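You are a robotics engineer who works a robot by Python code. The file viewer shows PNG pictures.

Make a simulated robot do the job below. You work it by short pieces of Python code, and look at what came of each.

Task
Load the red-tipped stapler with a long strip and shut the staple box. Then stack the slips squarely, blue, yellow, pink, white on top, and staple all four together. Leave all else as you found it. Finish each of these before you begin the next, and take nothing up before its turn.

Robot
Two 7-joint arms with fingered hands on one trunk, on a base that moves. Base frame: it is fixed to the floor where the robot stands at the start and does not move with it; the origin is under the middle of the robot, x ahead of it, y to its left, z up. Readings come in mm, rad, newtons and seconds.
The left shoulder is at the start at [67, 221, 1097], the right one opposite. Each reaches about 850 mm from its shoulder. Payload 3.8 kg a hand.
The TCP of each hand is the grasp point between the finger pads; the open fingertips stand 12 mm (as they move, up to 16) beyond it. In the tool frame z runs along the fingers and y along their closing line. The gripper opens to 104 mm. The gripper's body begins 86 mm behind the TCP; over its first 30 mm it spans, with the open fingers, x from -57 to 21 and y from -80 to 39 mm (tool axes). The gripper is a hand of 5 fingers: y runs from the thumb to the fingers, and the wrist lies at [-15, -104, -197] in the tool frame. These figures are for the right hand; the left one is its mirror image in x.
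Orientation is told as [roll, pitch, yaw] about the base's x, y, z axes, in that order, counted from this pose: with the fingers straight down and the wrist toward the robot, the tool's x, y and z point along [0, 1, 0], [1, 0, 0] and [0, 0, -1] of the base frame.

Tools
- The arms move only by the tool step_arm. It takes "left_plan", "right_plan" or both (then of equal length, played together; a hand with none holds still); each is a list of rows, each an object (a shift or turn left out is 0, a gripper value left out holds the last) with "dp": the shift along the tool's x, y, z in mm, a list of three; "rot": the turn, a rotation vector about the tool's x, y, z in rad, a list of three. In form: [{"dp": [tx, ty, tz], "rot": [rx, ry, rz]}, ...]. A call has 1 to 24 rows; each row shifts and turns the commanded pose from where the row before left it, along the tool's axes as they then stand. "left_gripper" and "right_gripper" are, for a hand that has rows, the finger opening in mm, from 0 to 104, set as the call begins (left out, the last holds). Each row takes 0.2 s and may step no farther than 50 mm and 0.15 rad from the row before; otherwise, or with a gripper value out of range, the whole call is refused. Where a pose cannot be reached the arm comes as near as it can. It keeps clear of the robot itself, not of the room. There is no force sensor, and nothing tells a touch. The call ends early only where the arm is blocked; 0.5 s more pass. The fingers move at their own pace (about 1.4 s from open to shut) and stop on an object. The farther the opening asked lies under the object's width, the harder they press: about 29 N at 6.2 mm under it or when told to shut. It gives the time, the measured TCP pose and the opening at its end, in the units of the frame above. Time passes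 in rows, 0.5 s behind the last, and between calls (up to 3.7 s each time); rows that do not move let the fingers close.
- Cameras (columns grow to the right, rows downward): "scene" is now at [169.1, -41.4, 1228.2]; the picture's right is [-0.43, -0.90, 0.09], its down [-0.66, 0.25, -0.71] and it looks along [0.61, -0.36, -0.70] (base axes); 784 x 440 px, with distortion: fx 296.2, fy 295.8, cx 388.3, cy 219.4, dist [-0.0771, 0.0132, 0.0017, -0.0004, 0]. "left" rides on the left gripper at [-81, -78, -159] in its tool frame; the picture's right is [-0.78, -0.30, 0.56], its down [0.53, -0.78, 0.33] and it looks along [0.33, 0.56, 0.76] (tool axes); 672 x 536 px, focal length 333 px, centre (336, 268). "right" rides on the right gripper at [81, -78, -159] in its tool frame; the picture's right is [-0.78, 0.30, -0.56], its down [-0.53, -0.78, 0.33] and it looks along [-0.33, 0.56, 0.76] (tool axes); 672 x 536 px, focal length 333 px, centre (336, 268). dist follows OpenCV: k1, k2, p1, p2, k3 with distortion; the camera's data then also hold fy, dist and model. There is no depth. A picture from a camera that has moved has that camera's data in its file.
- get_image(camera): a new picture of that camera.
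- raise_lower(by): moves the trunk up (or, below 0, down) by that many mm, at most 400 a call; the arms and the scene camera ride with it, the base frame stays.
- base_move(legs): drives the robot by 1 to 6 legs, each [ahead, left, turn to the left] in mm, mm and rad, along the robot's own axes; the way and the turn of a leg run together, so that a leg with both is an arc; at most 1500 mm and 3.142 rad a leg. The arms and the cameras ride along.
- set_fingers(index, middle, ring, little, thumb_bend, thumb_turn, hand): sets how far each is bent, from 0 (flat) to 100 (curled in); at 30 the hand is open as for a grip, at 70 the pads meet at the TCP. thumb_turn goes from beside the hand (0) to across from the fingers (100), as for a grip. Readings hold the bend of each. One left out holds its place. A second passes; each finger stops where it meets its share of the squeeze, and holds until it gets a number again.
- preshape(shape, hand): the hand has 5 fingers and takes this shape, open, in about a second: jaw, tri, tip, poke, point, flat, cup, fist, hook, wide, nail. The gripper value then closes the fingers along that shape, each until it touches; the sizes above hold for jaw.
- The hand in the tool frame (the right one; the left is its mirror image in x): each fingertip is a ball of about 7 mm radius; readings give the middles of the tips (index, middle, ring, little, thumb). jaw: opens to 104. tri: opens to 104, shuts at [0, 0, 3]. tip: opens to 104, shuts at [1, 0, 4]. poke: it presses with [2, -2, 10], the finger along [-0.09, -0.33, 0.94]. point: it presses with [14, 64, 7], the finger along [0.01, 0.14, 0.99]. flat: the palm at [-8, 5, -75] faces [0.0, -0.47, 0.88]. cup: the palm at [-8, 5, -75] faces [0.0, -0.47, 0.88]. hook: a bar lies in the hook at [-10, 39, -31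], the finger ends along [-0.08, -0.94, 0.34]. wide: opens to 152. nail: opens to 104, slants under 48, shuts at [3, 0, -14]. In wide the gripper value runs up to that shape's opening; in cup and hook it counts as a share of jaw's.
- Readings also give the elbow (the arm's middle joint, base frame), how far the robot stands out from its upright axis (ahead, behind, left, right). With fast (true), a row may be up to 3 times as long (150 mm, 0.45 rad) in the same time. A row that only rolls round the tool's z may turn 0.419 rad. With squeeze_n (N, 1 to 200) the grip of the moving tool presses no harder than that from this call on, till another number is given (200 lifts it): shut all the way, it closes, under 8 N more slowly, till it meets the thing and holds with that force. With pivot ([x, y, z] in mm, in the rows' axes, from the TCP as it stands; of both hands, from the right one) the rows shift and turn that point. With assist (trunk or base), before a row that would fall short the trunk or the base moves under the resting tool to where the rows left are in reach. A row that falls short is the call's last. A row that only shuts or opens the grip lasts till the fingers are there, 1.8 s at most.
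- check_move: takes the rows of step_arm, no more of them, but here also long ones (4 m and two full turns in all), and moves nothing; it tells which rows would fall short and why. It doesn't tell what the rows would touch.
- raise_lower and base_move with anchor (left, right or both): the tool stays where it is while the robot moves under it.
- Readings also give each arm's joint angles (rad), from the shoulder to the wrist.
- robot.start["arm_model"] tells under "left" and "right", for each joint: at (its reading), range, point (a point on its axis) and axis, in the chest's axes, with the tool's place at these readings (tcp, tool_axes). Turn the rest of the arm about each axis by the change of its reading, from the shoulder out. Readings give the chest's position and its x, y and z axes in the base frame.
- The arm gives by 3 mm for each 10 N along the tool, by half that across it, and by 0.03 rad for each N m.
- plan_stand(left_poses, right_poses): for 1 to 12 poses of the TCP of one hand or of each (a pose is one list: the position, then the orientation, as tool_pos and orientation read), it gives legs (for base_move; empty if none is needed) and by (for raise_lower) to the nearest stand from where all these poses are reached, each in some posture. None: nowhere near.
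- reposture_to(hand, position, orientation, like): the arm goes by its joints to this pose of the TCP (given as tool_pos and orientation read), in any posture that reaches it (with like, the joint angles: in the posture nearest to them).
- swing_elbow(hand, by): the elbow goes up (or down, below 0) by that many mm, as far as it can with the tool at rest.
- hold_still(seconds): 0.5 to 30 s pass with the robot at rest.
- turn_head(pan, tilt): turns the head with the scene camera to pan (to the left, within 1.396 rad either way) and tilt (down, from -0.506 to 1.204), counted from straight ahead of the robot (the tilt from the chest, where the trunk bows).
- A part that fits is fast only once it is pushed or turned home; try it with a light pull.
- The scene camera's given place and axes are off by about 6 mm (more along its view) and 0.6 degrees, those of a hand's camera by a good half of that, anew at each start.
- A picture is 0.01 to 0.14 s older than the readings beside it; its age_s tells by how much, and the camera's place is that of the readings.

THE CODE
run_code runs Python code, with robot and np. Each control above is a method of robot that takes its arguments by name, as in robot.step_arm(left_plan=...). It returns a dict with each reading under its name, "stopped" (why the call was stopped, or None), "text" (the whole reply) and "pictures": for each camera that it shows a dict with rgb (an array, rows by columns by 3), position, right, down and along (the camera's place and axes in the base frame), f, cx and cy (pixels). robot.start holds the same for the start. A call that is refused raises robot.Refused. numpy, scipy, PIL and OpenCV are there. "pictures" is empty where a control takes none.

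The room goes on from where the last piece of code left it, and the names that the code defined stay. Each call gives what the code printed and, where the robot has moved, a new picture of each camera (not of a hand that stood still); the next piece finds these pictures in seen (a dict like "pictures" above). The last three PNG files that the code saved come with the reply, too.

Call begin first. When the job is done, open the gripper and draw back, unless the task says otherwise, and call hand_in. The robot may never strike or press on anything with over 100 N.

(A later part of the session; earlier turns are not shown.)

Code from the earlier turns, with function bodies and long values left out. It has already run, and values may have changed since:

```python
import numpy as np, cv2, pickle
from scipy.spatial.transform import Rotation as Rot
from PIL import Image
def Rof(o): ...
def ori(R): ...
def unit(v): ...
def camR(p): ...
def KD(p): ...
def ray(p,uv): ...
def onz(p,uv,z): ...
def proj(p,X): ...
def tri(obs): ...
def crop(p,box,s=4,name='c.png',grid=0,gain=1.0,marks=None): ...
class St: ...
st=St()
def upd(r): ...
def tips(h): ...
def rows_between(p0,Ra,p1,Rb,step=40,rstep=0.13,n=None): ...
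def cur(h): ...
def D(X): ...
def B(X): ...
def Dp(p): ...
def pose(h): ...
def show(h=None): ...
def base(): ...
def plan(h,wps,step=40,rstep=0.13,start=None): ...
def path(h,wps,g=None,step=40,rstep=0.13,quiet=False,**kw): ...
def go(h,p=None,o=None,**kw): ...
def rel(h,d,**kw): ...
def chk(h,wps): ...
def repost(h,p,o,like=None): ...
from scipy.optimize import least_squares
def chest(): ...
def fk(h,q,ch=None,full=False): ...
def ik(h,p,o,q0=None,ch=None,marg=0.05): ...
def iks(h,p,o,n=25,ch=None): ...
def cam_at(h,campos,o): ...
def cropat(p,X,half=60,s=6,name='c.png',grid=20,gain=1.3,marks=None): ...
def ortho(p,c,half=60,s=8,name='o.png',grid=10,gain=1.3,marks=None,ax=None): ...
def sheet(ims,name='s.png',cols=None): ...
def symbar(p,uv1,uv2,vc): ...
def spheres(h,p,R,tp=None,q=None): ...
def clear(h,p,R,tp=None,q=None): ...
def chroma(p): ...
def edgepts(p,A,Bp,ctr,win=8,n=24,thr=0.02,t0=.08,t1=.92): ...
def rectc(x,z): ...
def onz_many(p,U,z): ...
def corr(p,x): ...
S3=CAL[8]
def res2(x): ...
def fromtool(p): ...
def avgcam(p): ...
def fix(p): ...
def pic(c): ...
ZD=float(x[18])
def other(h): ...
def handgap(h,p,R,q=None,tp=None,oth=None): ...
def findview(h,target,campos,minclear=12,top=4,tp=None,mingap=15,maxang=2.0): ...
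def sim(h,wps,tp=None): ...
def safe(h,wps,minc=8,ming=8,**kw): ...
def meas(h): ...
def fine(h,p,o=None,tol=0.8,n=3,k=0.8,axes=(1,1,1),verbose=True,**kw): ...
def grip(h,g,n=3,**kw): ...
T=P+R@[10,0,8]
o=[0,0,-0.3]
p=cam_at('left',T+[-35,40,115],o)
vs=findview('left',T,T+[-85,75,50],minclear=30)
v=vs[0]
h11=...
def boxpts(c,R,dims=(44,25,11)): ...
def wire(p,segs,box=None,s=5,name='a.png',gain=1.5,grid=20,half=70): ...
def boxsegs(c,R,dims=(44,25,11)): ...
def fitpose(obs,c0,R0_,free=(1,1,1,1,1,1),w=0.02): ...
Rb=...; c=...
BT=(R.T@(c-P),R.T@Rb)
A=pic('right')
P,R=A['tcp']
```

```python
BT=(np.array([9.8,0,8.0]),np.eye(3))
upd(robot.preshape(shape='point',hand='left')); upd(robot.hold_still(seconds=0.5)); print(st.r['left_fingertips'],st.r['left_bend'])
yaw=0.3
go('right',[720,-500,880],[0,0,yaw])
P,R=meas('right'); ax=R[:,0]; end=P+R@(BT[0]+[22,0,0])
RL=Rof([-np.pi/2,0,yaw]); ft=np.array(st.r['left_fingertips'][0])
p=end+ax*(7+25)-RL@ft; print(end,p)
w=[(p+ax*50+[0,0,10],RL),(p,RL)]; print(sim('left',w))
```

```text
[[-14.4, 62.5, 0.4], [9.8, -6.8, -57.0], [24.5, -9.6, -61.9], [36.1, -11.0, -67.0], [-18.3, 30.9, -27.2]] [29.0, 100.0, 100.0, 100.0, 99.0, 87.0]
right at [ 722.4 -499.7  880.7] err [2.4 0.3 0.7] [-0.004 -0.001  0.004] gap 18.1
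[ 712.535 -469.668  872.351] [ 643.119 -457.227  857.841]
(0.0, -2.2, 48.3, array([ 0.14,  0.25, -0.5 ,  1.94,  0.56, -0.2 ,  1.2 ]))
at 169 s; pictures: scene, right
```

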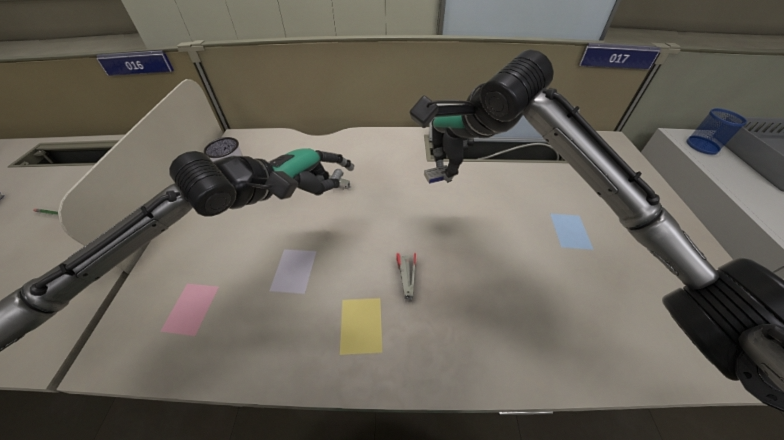

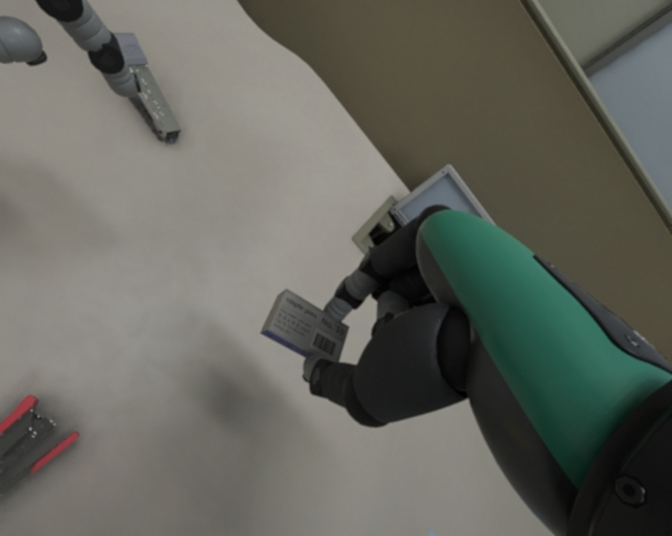

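```python
h12=r'''
UE=372.
def clear(h,p,R,tp=None,q=None):
    S=spheres(h,np.array(p,float),R,tp,q)
    du=np.maximum(UE-S[:,0],0); dz=S[:,2]-ZD
    d=np.where(du>0,np.hypot(du,np.maximum(dz,0)),dz)-S[:,3]
    dp=np.sqrt(np.maximum(540-S[:,0],0)**2+np.maximum(np.abs(S[:,1]-95)-10,0)**2+np.maximum(S[:,2]-1080,0)**2)-S[:,3]
    return np.minimum(d,dp)
'''
exec(h12); open('h12.py','w').write(h12)
print(onz(S3,(128,272),750),onz(S3,(222,128),750))
safe('left',w); show('left')
A=pic('left'); A2=pic('right')
P,R=A2['tcp']; segs=boxsegs(P+R@BT[0],R@BT[1]); Pl,Rl=A['tcp']; tip=Pl+Rl@st.r['left_fingertips'][0]
print('tip in box frame',R.T@(tip-P)-BT[0])
ax=R[:,0]; segs.append([tip,tip-ax*30])
sheet([wire(A,segs,s=4.5,name=None),wire(A2,segs,s=4.5,name=None)],'a.png')
```

```text
[582.601  96.153 750.   ] [1091.877  105.801  750.   ]
left at [ 641.7 -457.7  858.2] err [-1.4 -0.5  0.4] [-0.006  0.001 -0.002] gap 0.1
left [ 641.7 -457.7  858.2] [-1.576  0.003  0.298] gap 0.1 point q [ 0.13  0.25 -0.5   1.95  0.56 -0.2   1.21] elb [ 199. -132.  808.]
tip in box frame [55.412 -1.032 -0.239]
at 173 s; pictures: scene, left, a.png
```

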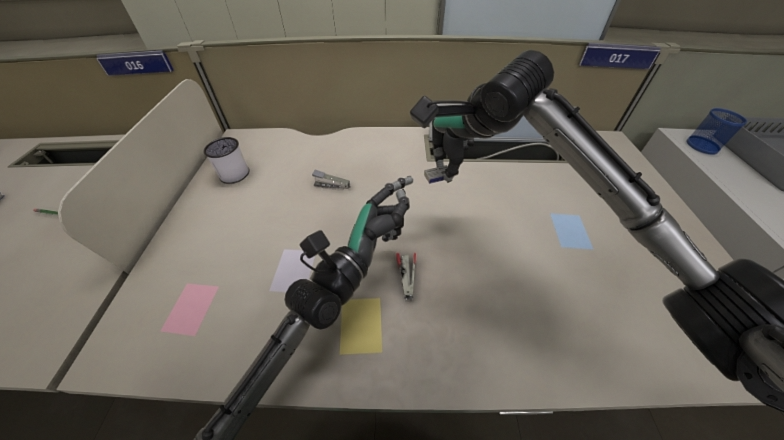

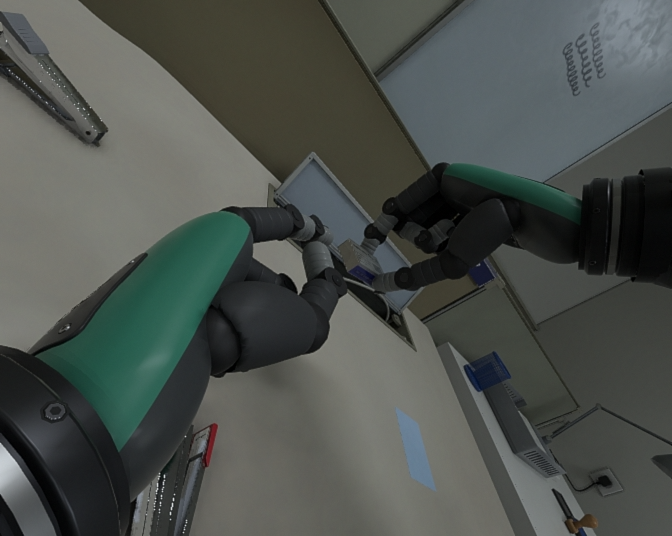

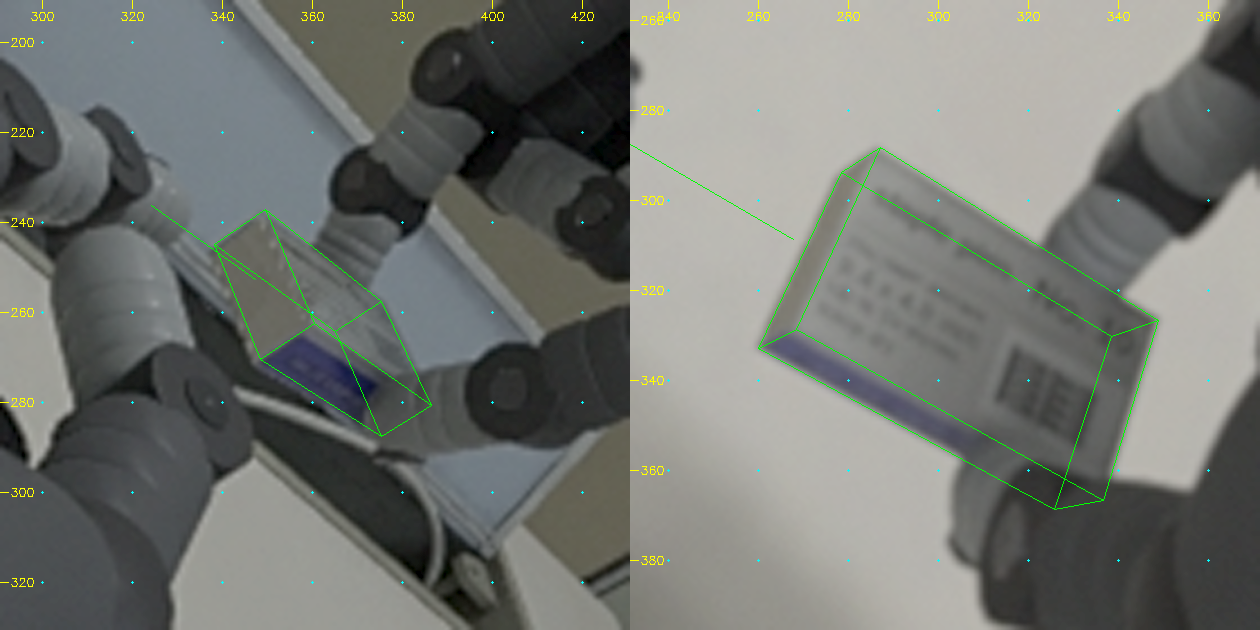

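```python
def tipbox():
    A=pic('left'); A2=pic('right'); P,R=A2['tcp']; Pl,Rl=A['tcp']; tip=Pl+Rl@st.r['left_fingertips'][0]
    t=R.T@(tip-P)-BT[0]; print('tip in box',t.round(1),'ft',st.r['left_fingertips'][0],'R',P.round(1),st.r['right_finger_gap']); return t,A,A2,R
t,A,A2,R=tipbox(); rel('left',R@(np.array([33,-0.7,0])-t),step=8)
out=[]
t,A,A2,R=tipbox(); rel('left',R@(np.array([29,-0.7,0])-t),step=2)
for i in range(3):
    t,A,A2,R=tipbox(); P=A2['tcp'][0]
    out.append(ortho(A2,P+R@[9.8,0,2.5],(42,22),7,None,5,1.4,ax=(-R[:,0],R[:,1])))
    out.append(cropat(A,P+R@[18,0,8],38,4,None,0,1.6))
    if i<2: rel('left',-R[:,0]*2,step=1)
sheet(out,'a.png',2)
```

```text
tip in box [55.4 -1.  -0.2] ft [-14.4, 62.5, 0.4] R [ 721.9 -500.8  880.7] 18.1
left at [ 648.9 -479.8  859.7] err [-1.2 -1.3  2.1] [-0.006  0.001 -0.002] gap 0.1
tip in box [31.9  0.  -0.9] ft [-14.4, 62.5, 0.4] R [ 721.3 -501.2  880.9] 18.1
left at [ 647.8 -482.2  855.9] err [-2.5 -0.6 -0.9] [-0.006  0.001 -0.002] gap 0.1
tip in box [30.5 -1.1  1.9] ft [-14.4, 62.5, 0.4] R [ 721.2 -501.1  880.9] 18.1
left at [ 647.9 -481.6  857. ] err [-3.   1.9  0.2] [-0.006  0.001 -0.002] gap 0.1
tip in box [29.3 -1.4  1.3] ft [-14.4, 62.5, 0.4] R [ 721.2 -501.1  880.9] 18.1
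left at [ 650.1 -486.1  857.6] err [-1.4 -0.8  0.8] [-0.005  0.001  0.002] gap 96.0
tip in box [27.   0.4  2.2] ft [-13.2, 63.1, 0.0] R [ 721.5 -501.5  881. ] 18.2
at 176 s; pictures: scene, left, a.png
```

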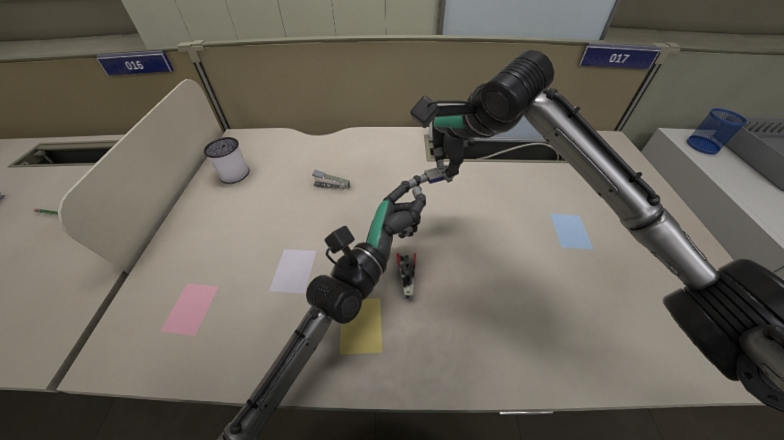

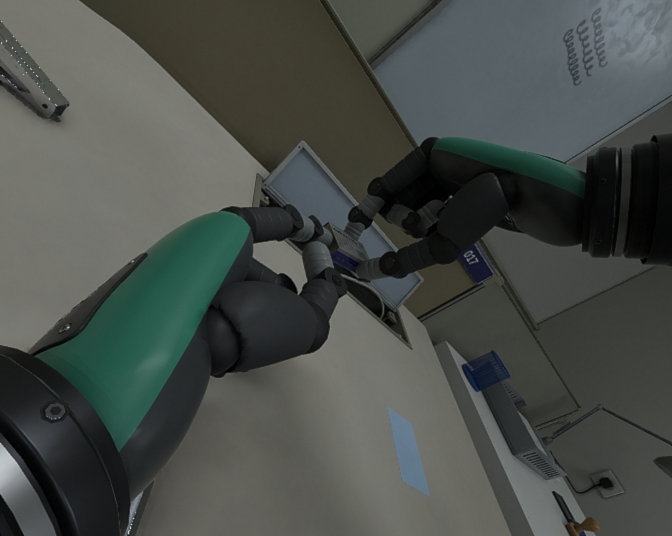

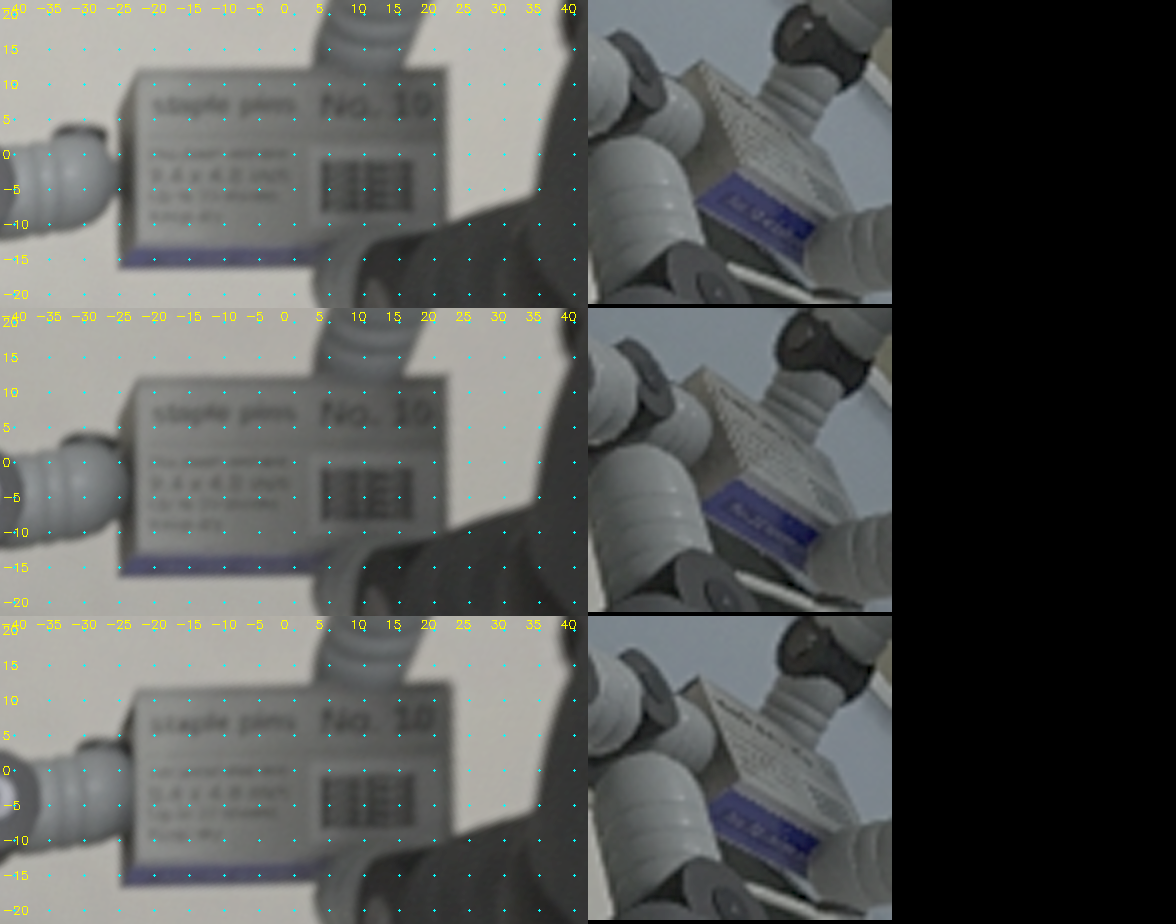

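```python
out=[]
for d in ([-1.5,0,-1.5],[-2,0,0],[-2,0,0]):
    rel('left',R@np.array(d),step=1)
    t,A,A2,R=tipbox(); P=A2['tcp'][0]
    out.append(ortho(A2,P+R@[9.8,0,2.5],(42,22),7,None,5,1.4,ax=(-R[:,0],R[:,1])))
    out.append(cropat(A,P+R@[18,0,8],38,4,None,0,1.6))
sheet(out,'a.png',2)
```

```text
left at [ 649.6 -486.3  858.1] err [-2.4  0.4 -0.2] [-0.006  0.     0.004] gap 0.0
tip in box [26.1  0.1 -0.3] ft [-14.6, 63.1, 0.5] R [ 721.3 -501.4  881. ] 18.2
left at [ 651.6 -488.5  858.7] err [-0.9  0.2  0.4] [-0.005  0.002  0.004] gap 95.9
tip in box [24.3  0.1 -0.4] ft [-14.6, 63.1, 0.5] R [ 721.5 -501.7  881. ] 17.5
left at [ 652.4 -488.8  857.7] err [-0.8  1.8 -0.6] [-0.007 -0.     0.006] gap 0.1
tip in box [23.6  0.7  0. ] ft [-14.6, 63.1, 0.5] R [ 721.5 -501.6  881.1] 17.4
at 179 s; pictures: scene, left, a.png
```

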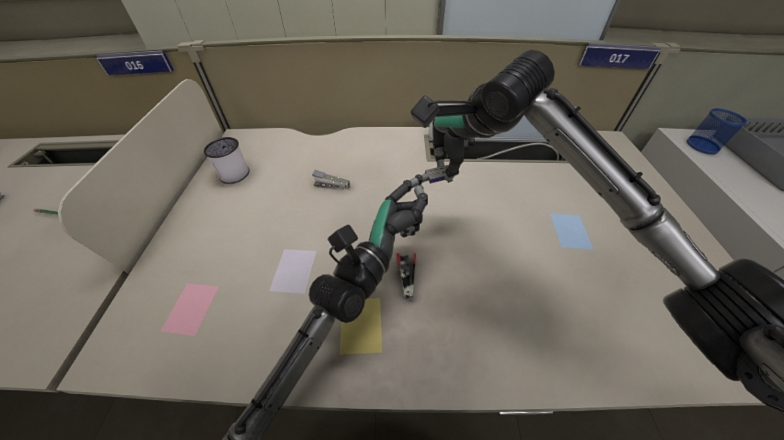

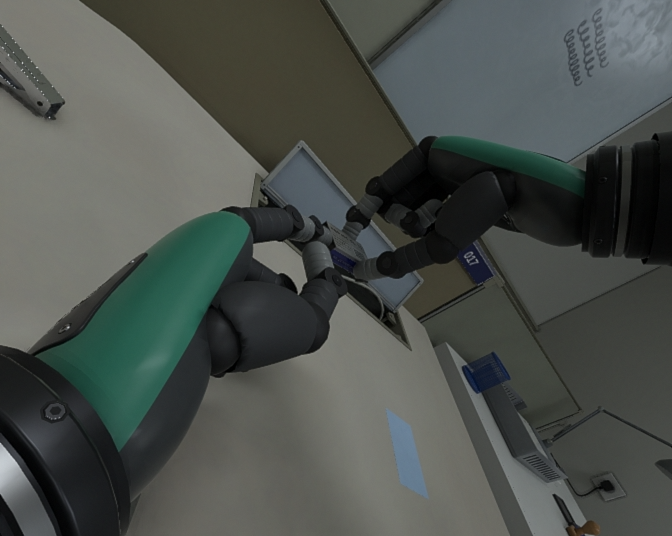

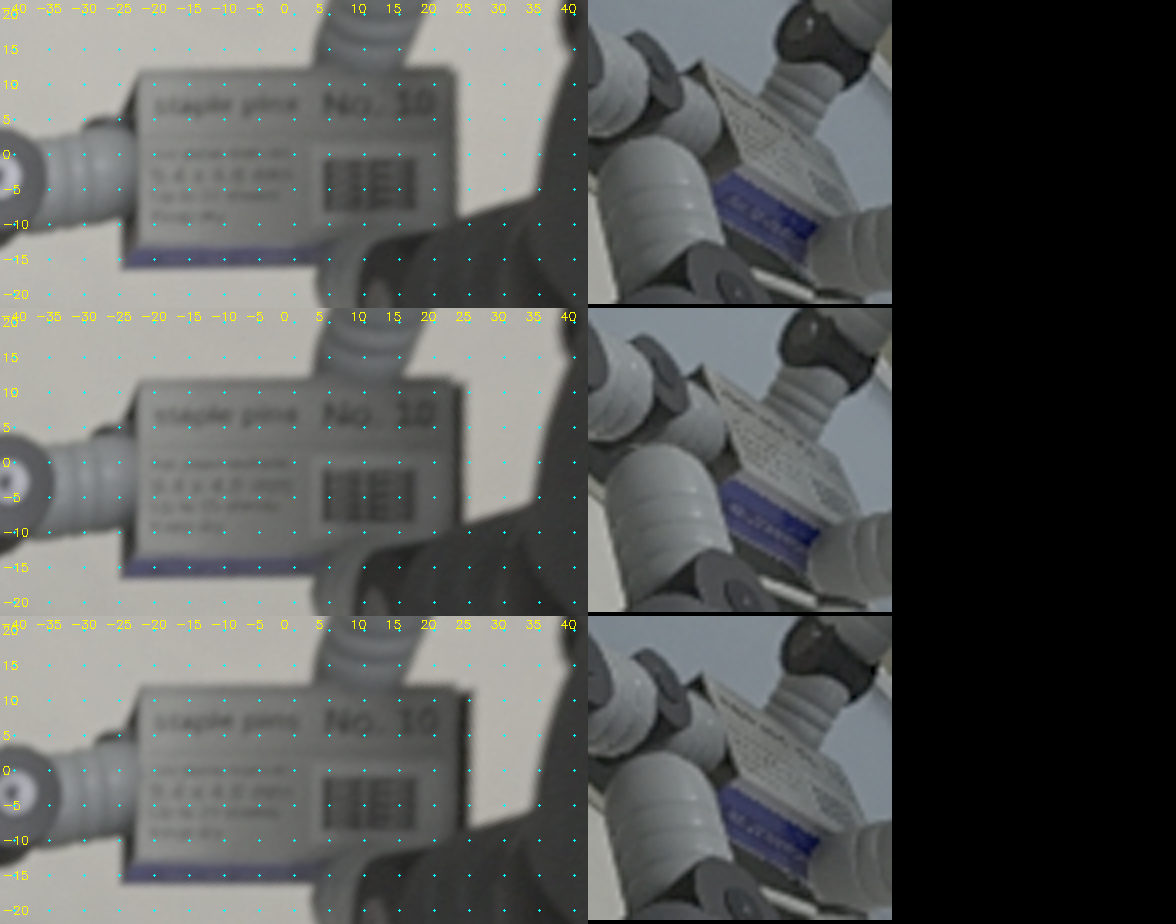

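```python
out=[]
for d in ([-2,0,0],[-2,0,0],[-2,0,0]):
    rel('left',R@np.array(d),step=1)
    t,A,A2,R=tipbox(); P=A2['tcp'][0]
    out.append(ortho(A2,P+R@[9.8,0,2.5],(42,22),7,None,5,1.4,ax=(-R[:,0],R[:,1])))
    out.append(cropat(A,P+R@[18,0,8],38,4,None,0,1.6))
sheet(out,'a.png',2)
```

```text
left at [ 651.8 -489.   857.8] err [-1.9  3.5 -0.5] [-0.009  0.005  0.01 ] gap 0.1
tip in box [23.9  1.1  1.3] ft [-13.9, 62.8, 0.4] R [ 721.6 -501.9  881.1] 17.4
left at [ 653.8 -491.6  858.1] err [-0.5  2.8 -0.2] [-0.01   0.003  0.012] gap 0.1
tip in box [22.1  0.3  0.1] ft [-14.0, 62.2, 0.4] R [ 721.8 -502.8  880.3] 17.4
left at [ 652.8 -493.   858.7] err [-2.1  3.4  0.4] [-0.009  0.004  0.011] gap 0.1
tip in box [20.4 -0.5 -0.6] ft [-14.0, 62.2, 0.4] R [ 721.7 -502.8  880.2] 17.8
at 182 s; pictures: scene, left, a.png
```

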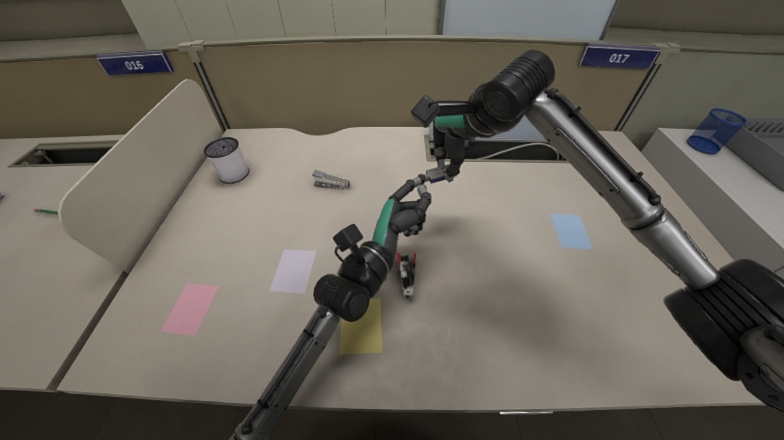

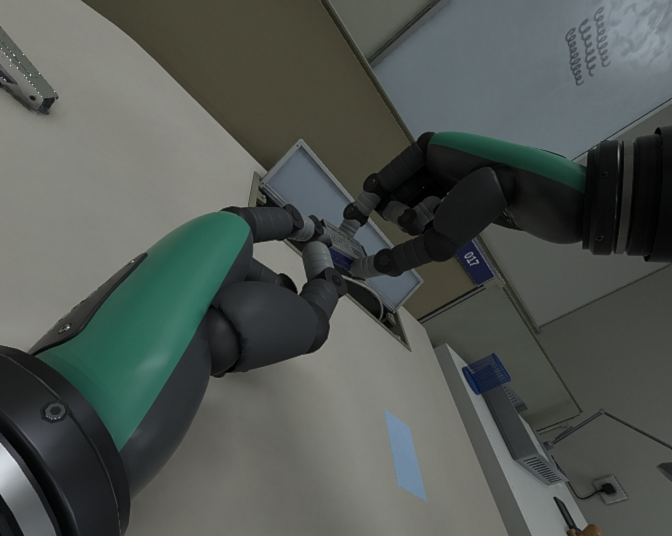

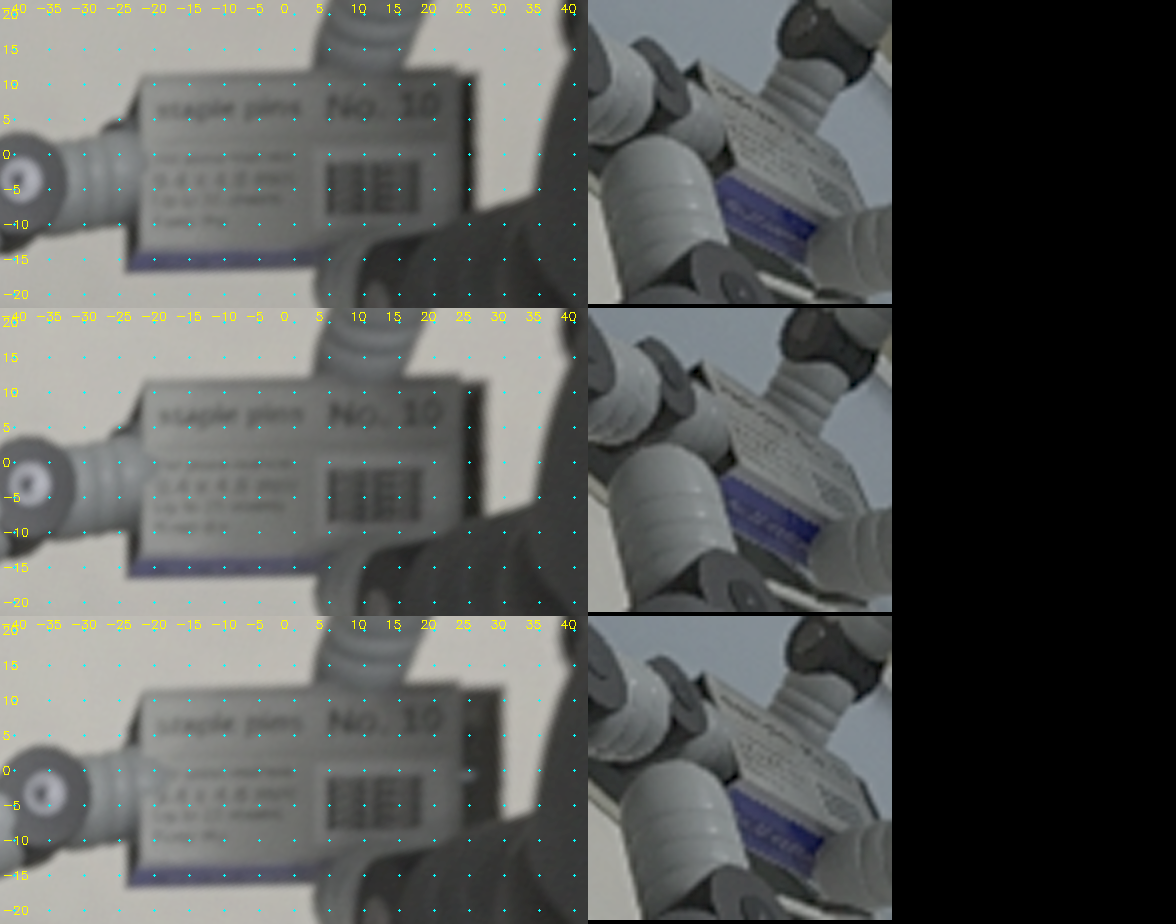

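```python
rel('left',R@np.array([12,0,0]),step=2)
rel('left',R@np.array([30,0,0]),step=10)
t,A,A2,R=tipbox(); P=A2['tcp'][0]
sheet([ortho(A2,P+R@[9.8,0,2.5],(42,22),9,None,5,1.4,ax=(-R[:,0],R[:,1])),cropat(A,P+R@[18,0,8],38,5,None,0,1.6)],'a.png')
```

```text
left at [ 649.3 -486.1  859.5] err [-2.  -1.2  1.3] [-0.007  0.001 -0.005] gap 96.1
left at [ 641.7 -455.8  859.3] err [-0.8  0.4  1.2] [-0.005  0.002  0.   ] gap 96.1
tip in box [57.2 -0.  -0.6] ft [-14.1, 62.2, 0.1] R [ 721.5 -500.8  880.9] 18.1
at 185 s; pictures: scene, left, a.png
```

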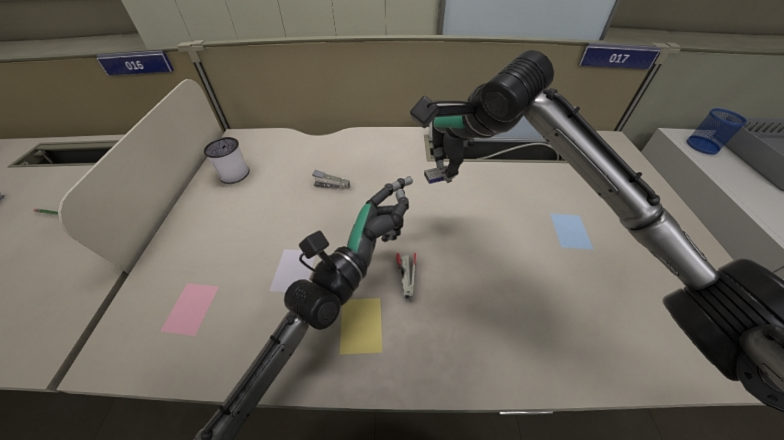

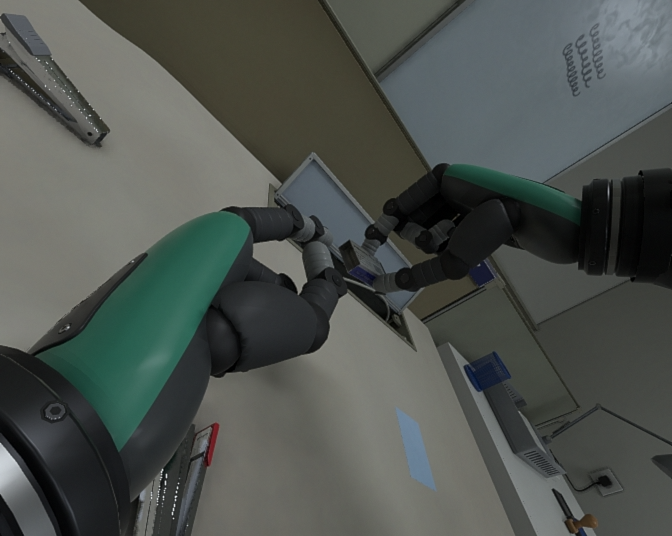

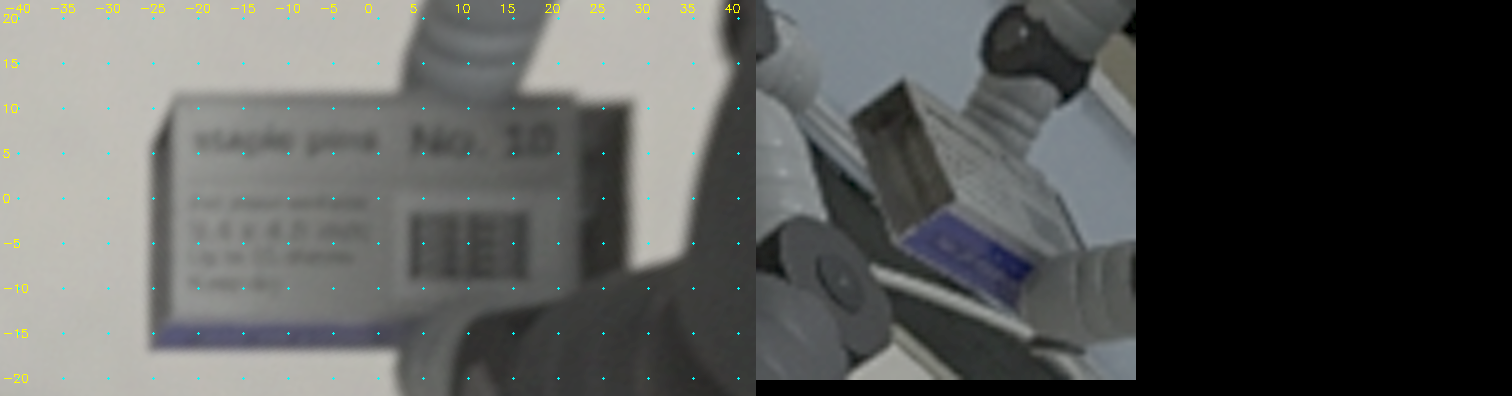

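```python
safe('left',[([640,-330,870],[-0.8,-0.1,0.0]),([700,-300,860],[-0.3,0,-0.2])])
upd(robot.preshape(shape='tip',hand='left')); grip('left',42)
go('right',[720,-520,790],[0,0,0]); fine('right',[720,-520,769],tol=1); rel('right',[0,0,-5.7],step=2)
print(meas('right')[0])
grip('right',42); rel('right',[0,0,30],step=10)
safe('right',[([700,-680,850],[0.2,0,0.2])])
T=np.array([720,-535,758.]); o=[0,0,0]
safe('left',[(cam_at('left',T+[-25,-10,190],o),o)])
A=pic('left'); ortho(A,[720,-515,761],(40,25),14,'a.png',5,1.6)
```

```text
left at [ 699.  -299.7  860.6] err [-1.   0.3  0.6] [-0.007  0.004 -0.002] gap 96.1
left gap 38.5 idx [0.4, 27.8, 5.5] thumb [0.0, -29.5, 3.1] pos [ 698.7 -299.7  860.9]
right at [ 720.8 -522.1  791.2] err [ 0.8 -2.1  1.2] [0.003 0.001 0.007] gap 18.0
right fine [ 720.5 -519.3  768.7] err [ 0.5  0.7 -0.3] [ 0.002  0.    -0.002] it 2 cmd [ 719.5 -519.5  768.5]
right at [ 721.6 -519.3  764.6] err [2.1 0.2 1.8] [ 0.001  0.002 -0.002] gap 18.0
[ 721.263 -519.276  764.572]
right gap 41.5 idx [-0.2, 28.1, 4.3] thumb [0.1, -29.2, 3.1] pos [ 721.8 -519.3  764.1]
right at [ 720.7 -519.4  792.8] err [1.2 0.1 0. ] [ 0.001  0.002 -0.002] gap 41.5
right at [ 701.3 -681.2  850.9] err [ 1.3 -1.2  0.9] [-0.003 -0.008 -0.002] gap 41.5
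left at [ 771.9 -463.8  788.1] err [-1.1  0.2 -0.9] [-0.002  0.001 -0.002] gap 38.5
at 201 s; pictures: scene, right, left, a.png
```

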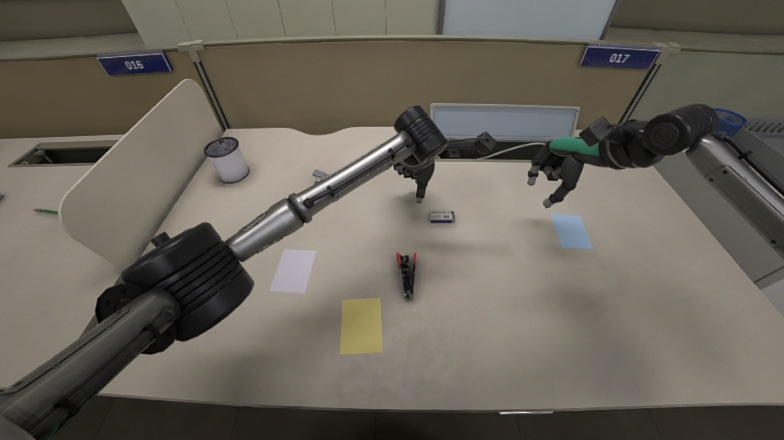

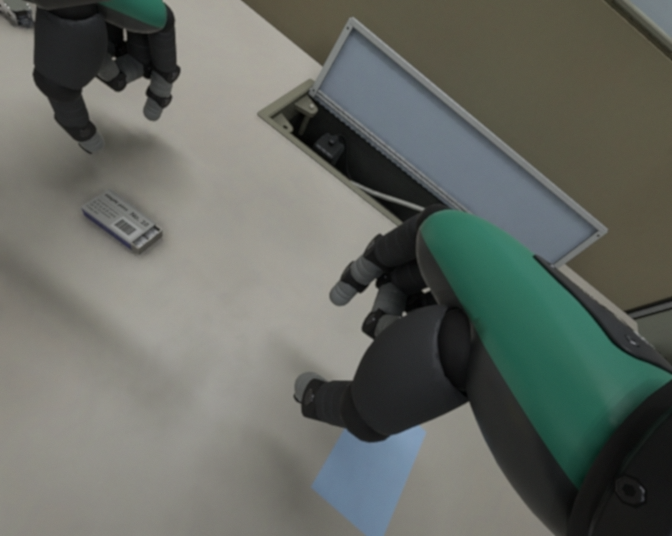

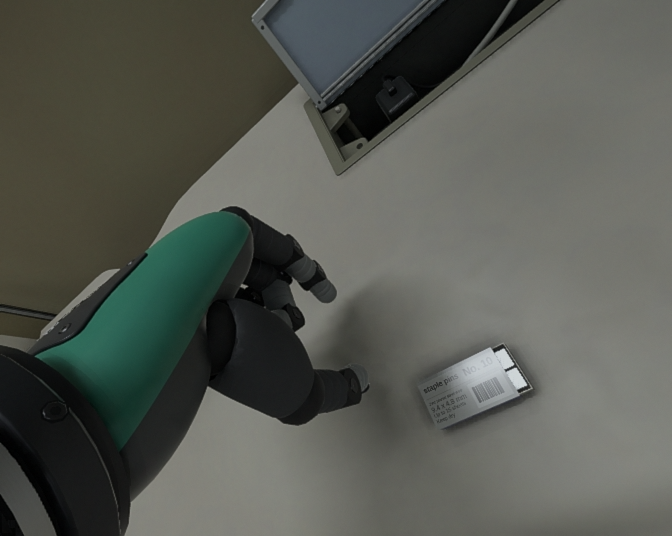

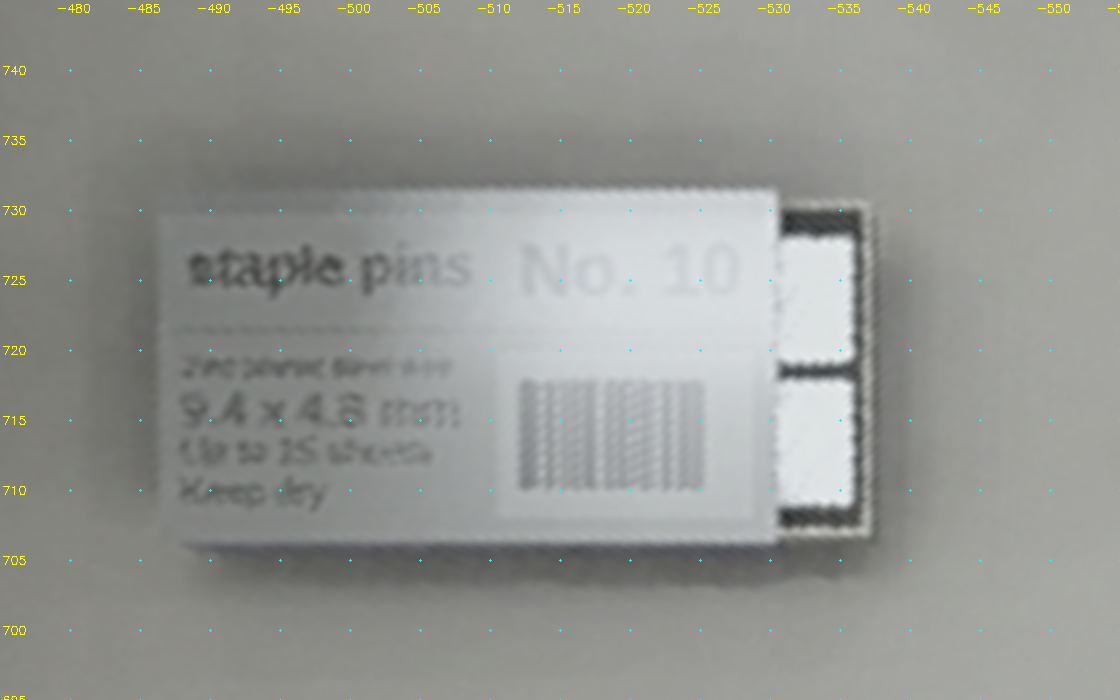

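```python
B1=A
def at_tip(h,X,o,off=(0,0,3.5)):
    R=Rof(o) if np.ndim(o)==1 else o
    return np.array(X,float)-R@np.array(off,float)
oL=[-0.45,0,0]
safe('left',[(at_tip('left',[719,-497,790],oL),oL)])
B2=pic('left'); 
sheet([cropat(B1,[719,-532,760],30,10,None,10,1.3),cropat(B2,[719,-532,760],30,10,None,10,1.3)],'a.png')
ortho(B2,[720,-515,761],(40,25),14,'b.png',5,1.6)
```

```text
left at [ 717.4 -496.4  795.5] err [-1.6 -0.9  2.3] [-0.003 -0.005 -0.   ] gap 38.5
at 203 s; pictures: scene, left, a.png, b.png
```

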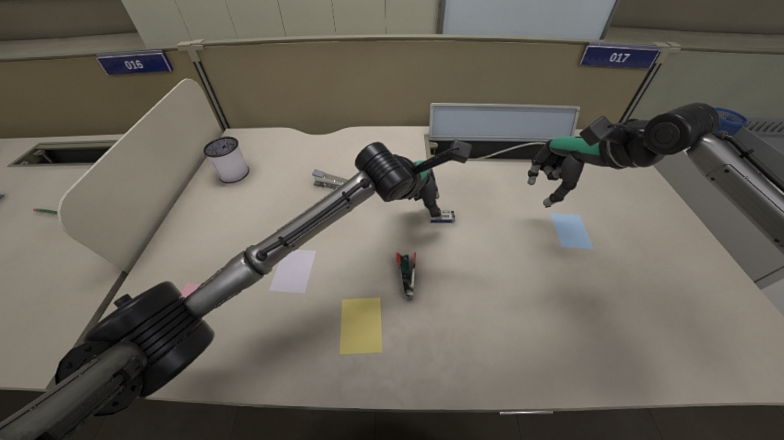

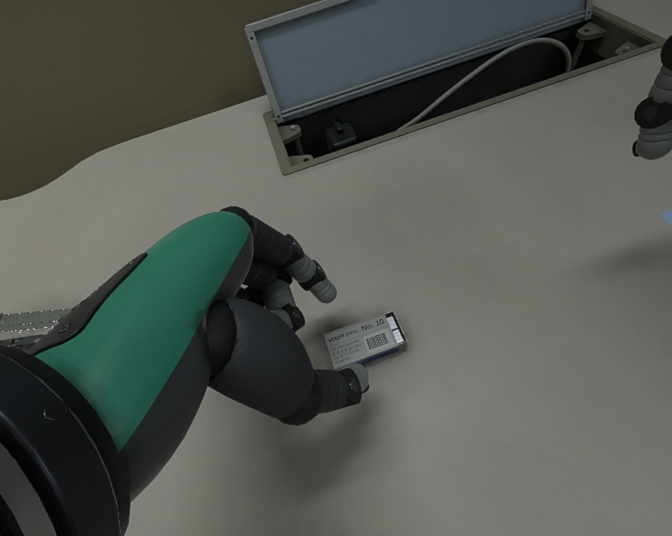

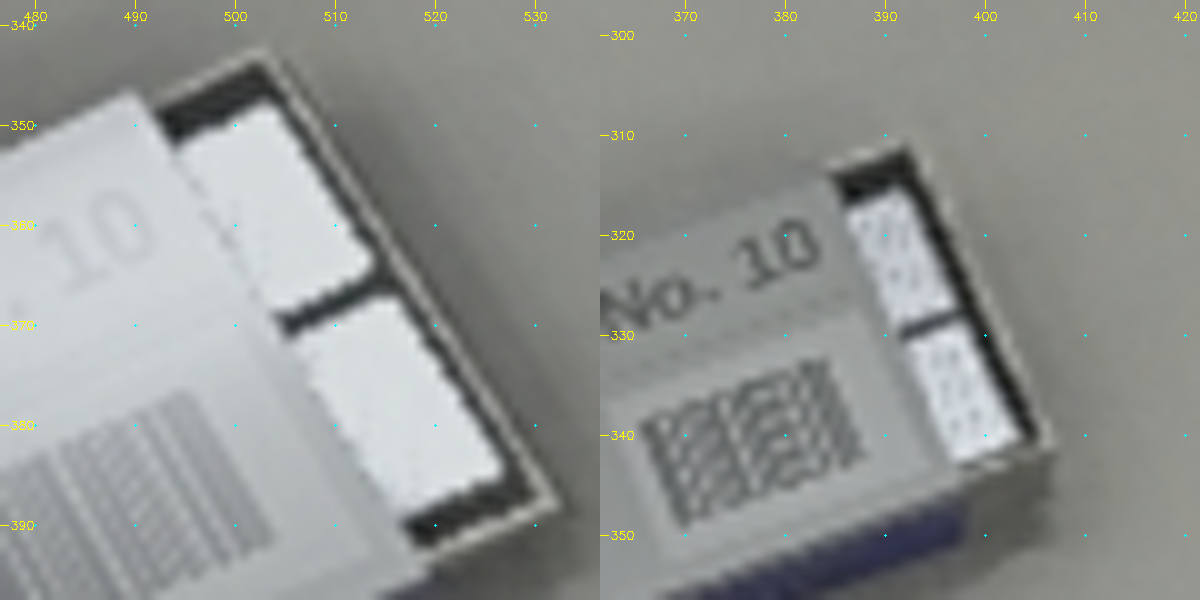

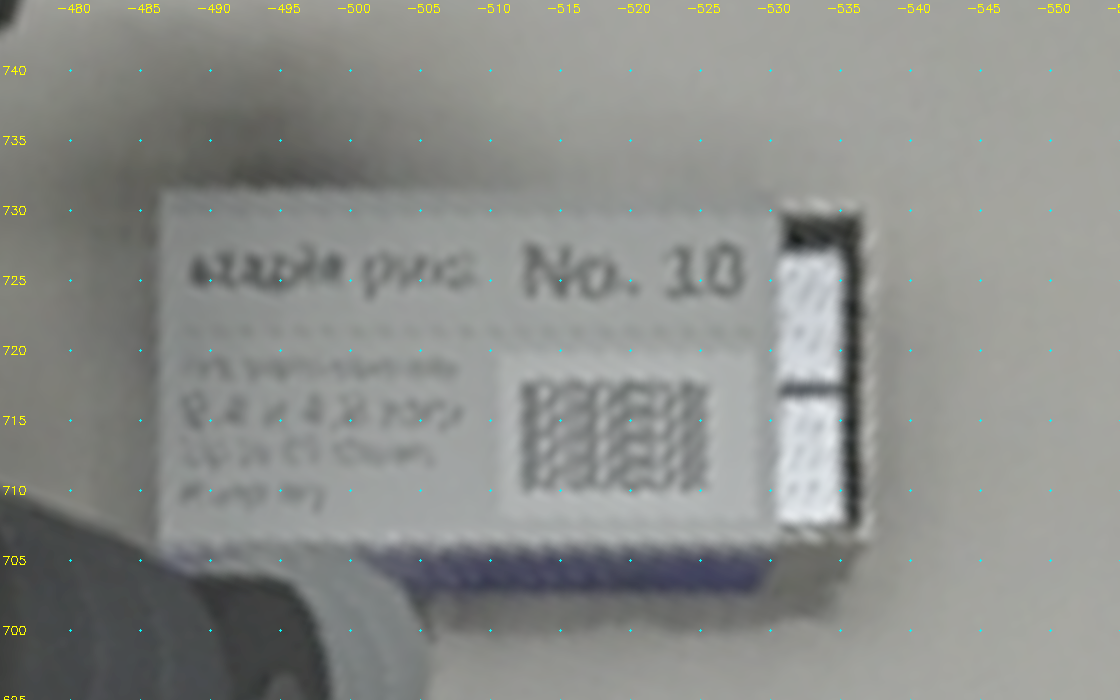

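```python
fine('left',at_tip('left',[719,-497,770],oL),oL,tol=1); rel('left',[0,0,-9],step=4); fine('left',at_tip('left',[719,-497,759.3],oL),oL,tol=0.7)
grip('left',0,8,squeeze_n=7)
oR=[0.45,0,0]
grip('right',40)
print(sim('right',[(at_tip('right',[719,-560,800],oR),oR),(at_tip('right',[719,-535.5,775],oR),oR),(at_tip('right',[719,-535.5,760],oR),oR)]))
safe('right',[(at_tip('right',[719,-560,800],oR),oR),(at_tip('right',[719,-538,777],oR),oR)],ming=0)
A=pic('left'); ortho(A,[720,-525,761],(50,30),11,'a.png',5,1.6)
```

```text
left fine [ 719.8 -495.8  773.5] err [ 0.8 -0.3  0.3] [-0.006 -0.003  0.002] it 1 cmd [ 720.  -494.6  772.8]
left at [ 719.3 -494.   764.9] err [-0.7  0.6  1.1] [-0.007 -0.003  0.001] gap 38.5
left fine [ 718.1 -495.2  762.7] err [-0.9  0.3  0.3] [-0.006 -0.003  0.002] it 3 cmd [ 720.2 -494.8  762. ]
left gap 19.7 idx [-1.5, 14.8, 4.2] thumb [-0.6, -20.5, 3.3] pos [ 718.5 -495.1  761.4]
right gap 39.8 idx [-0.7, 26.7, 4.5] thumb [-0.4, -27.6, 3.1] pos [ 700.8 -679.9  850.2]
(0.0, -0.1, -28.4, array([ 0.69,  0.68, -0.61,  1.74,  0.76, -0.98,  0.76]))
NOT MOVED right ikerr 0.0 clear 16.9 gap -21.5 [ 0.7   0.69 -0.6   1.76  0.78 -1.02  0.77]
at 210 s; pictures: scene, left, a.png
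```

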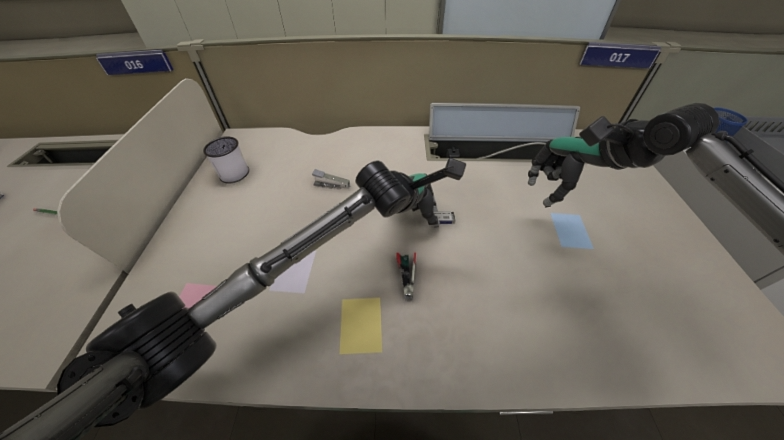

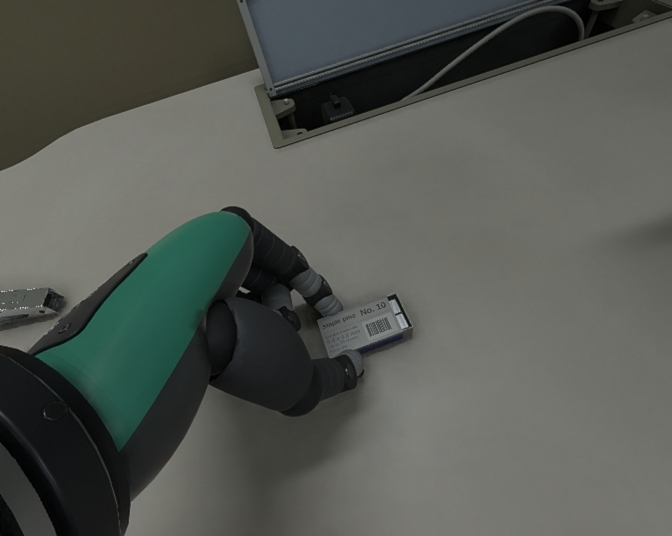

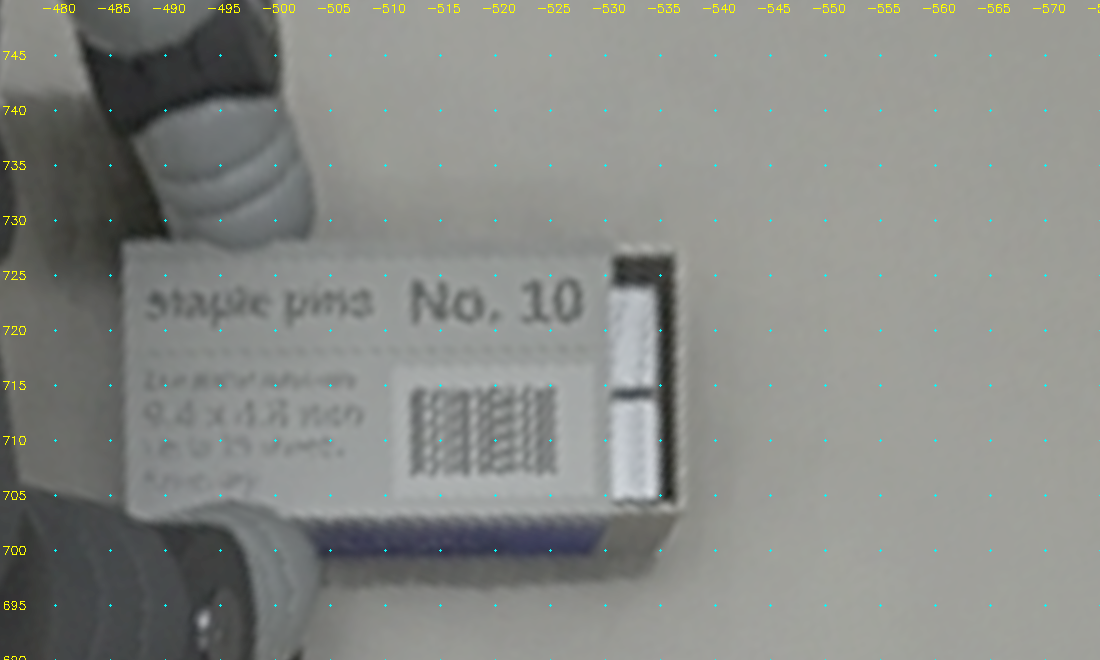

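```python
oR=[0.72,0,0]; OFF=(0,-1.5,3.5)
print(sim('right',[(at_tip('right',[715.8,-560,800],oR,OFF),oR),(at_tip('right',[715.8,-535.5,775],oR,OFF),oR),(at_tip('right',[715.8,-535.5,760],oR,OFF),oR)]))
safe('right',[(at_tip('right',[715.8,-570,800],oR,OFF),oR),(at_tip('right',[715.8,-540,777],oR,OFF),oR)],ming=0)
A=pic('left'); S=pic('scene'); cropat(S,[715,-550,780],50,9,'a.png',0,1.6); show('right')
```

```text
(0.0, -0.1, 20.1, array([ 0.57,  0.68, -0.5 ,  1.67,  1.06, -0.79,  0.61]))
right at [ 717.9 -541.1  780.7] err [0.6 1.2 1.1] [0.002 0.001 0.002] gap 39.7
right [ 717.9 -541.1  780.7] [0.722 0.001 0.002] gap 39.7 tip q [ 0.58  0.7  -0.48  1.7   1.07 -0.83  0.62] elb [ 311. -809.  889.]
at 211 s; pictures: scene, right, a.png
```

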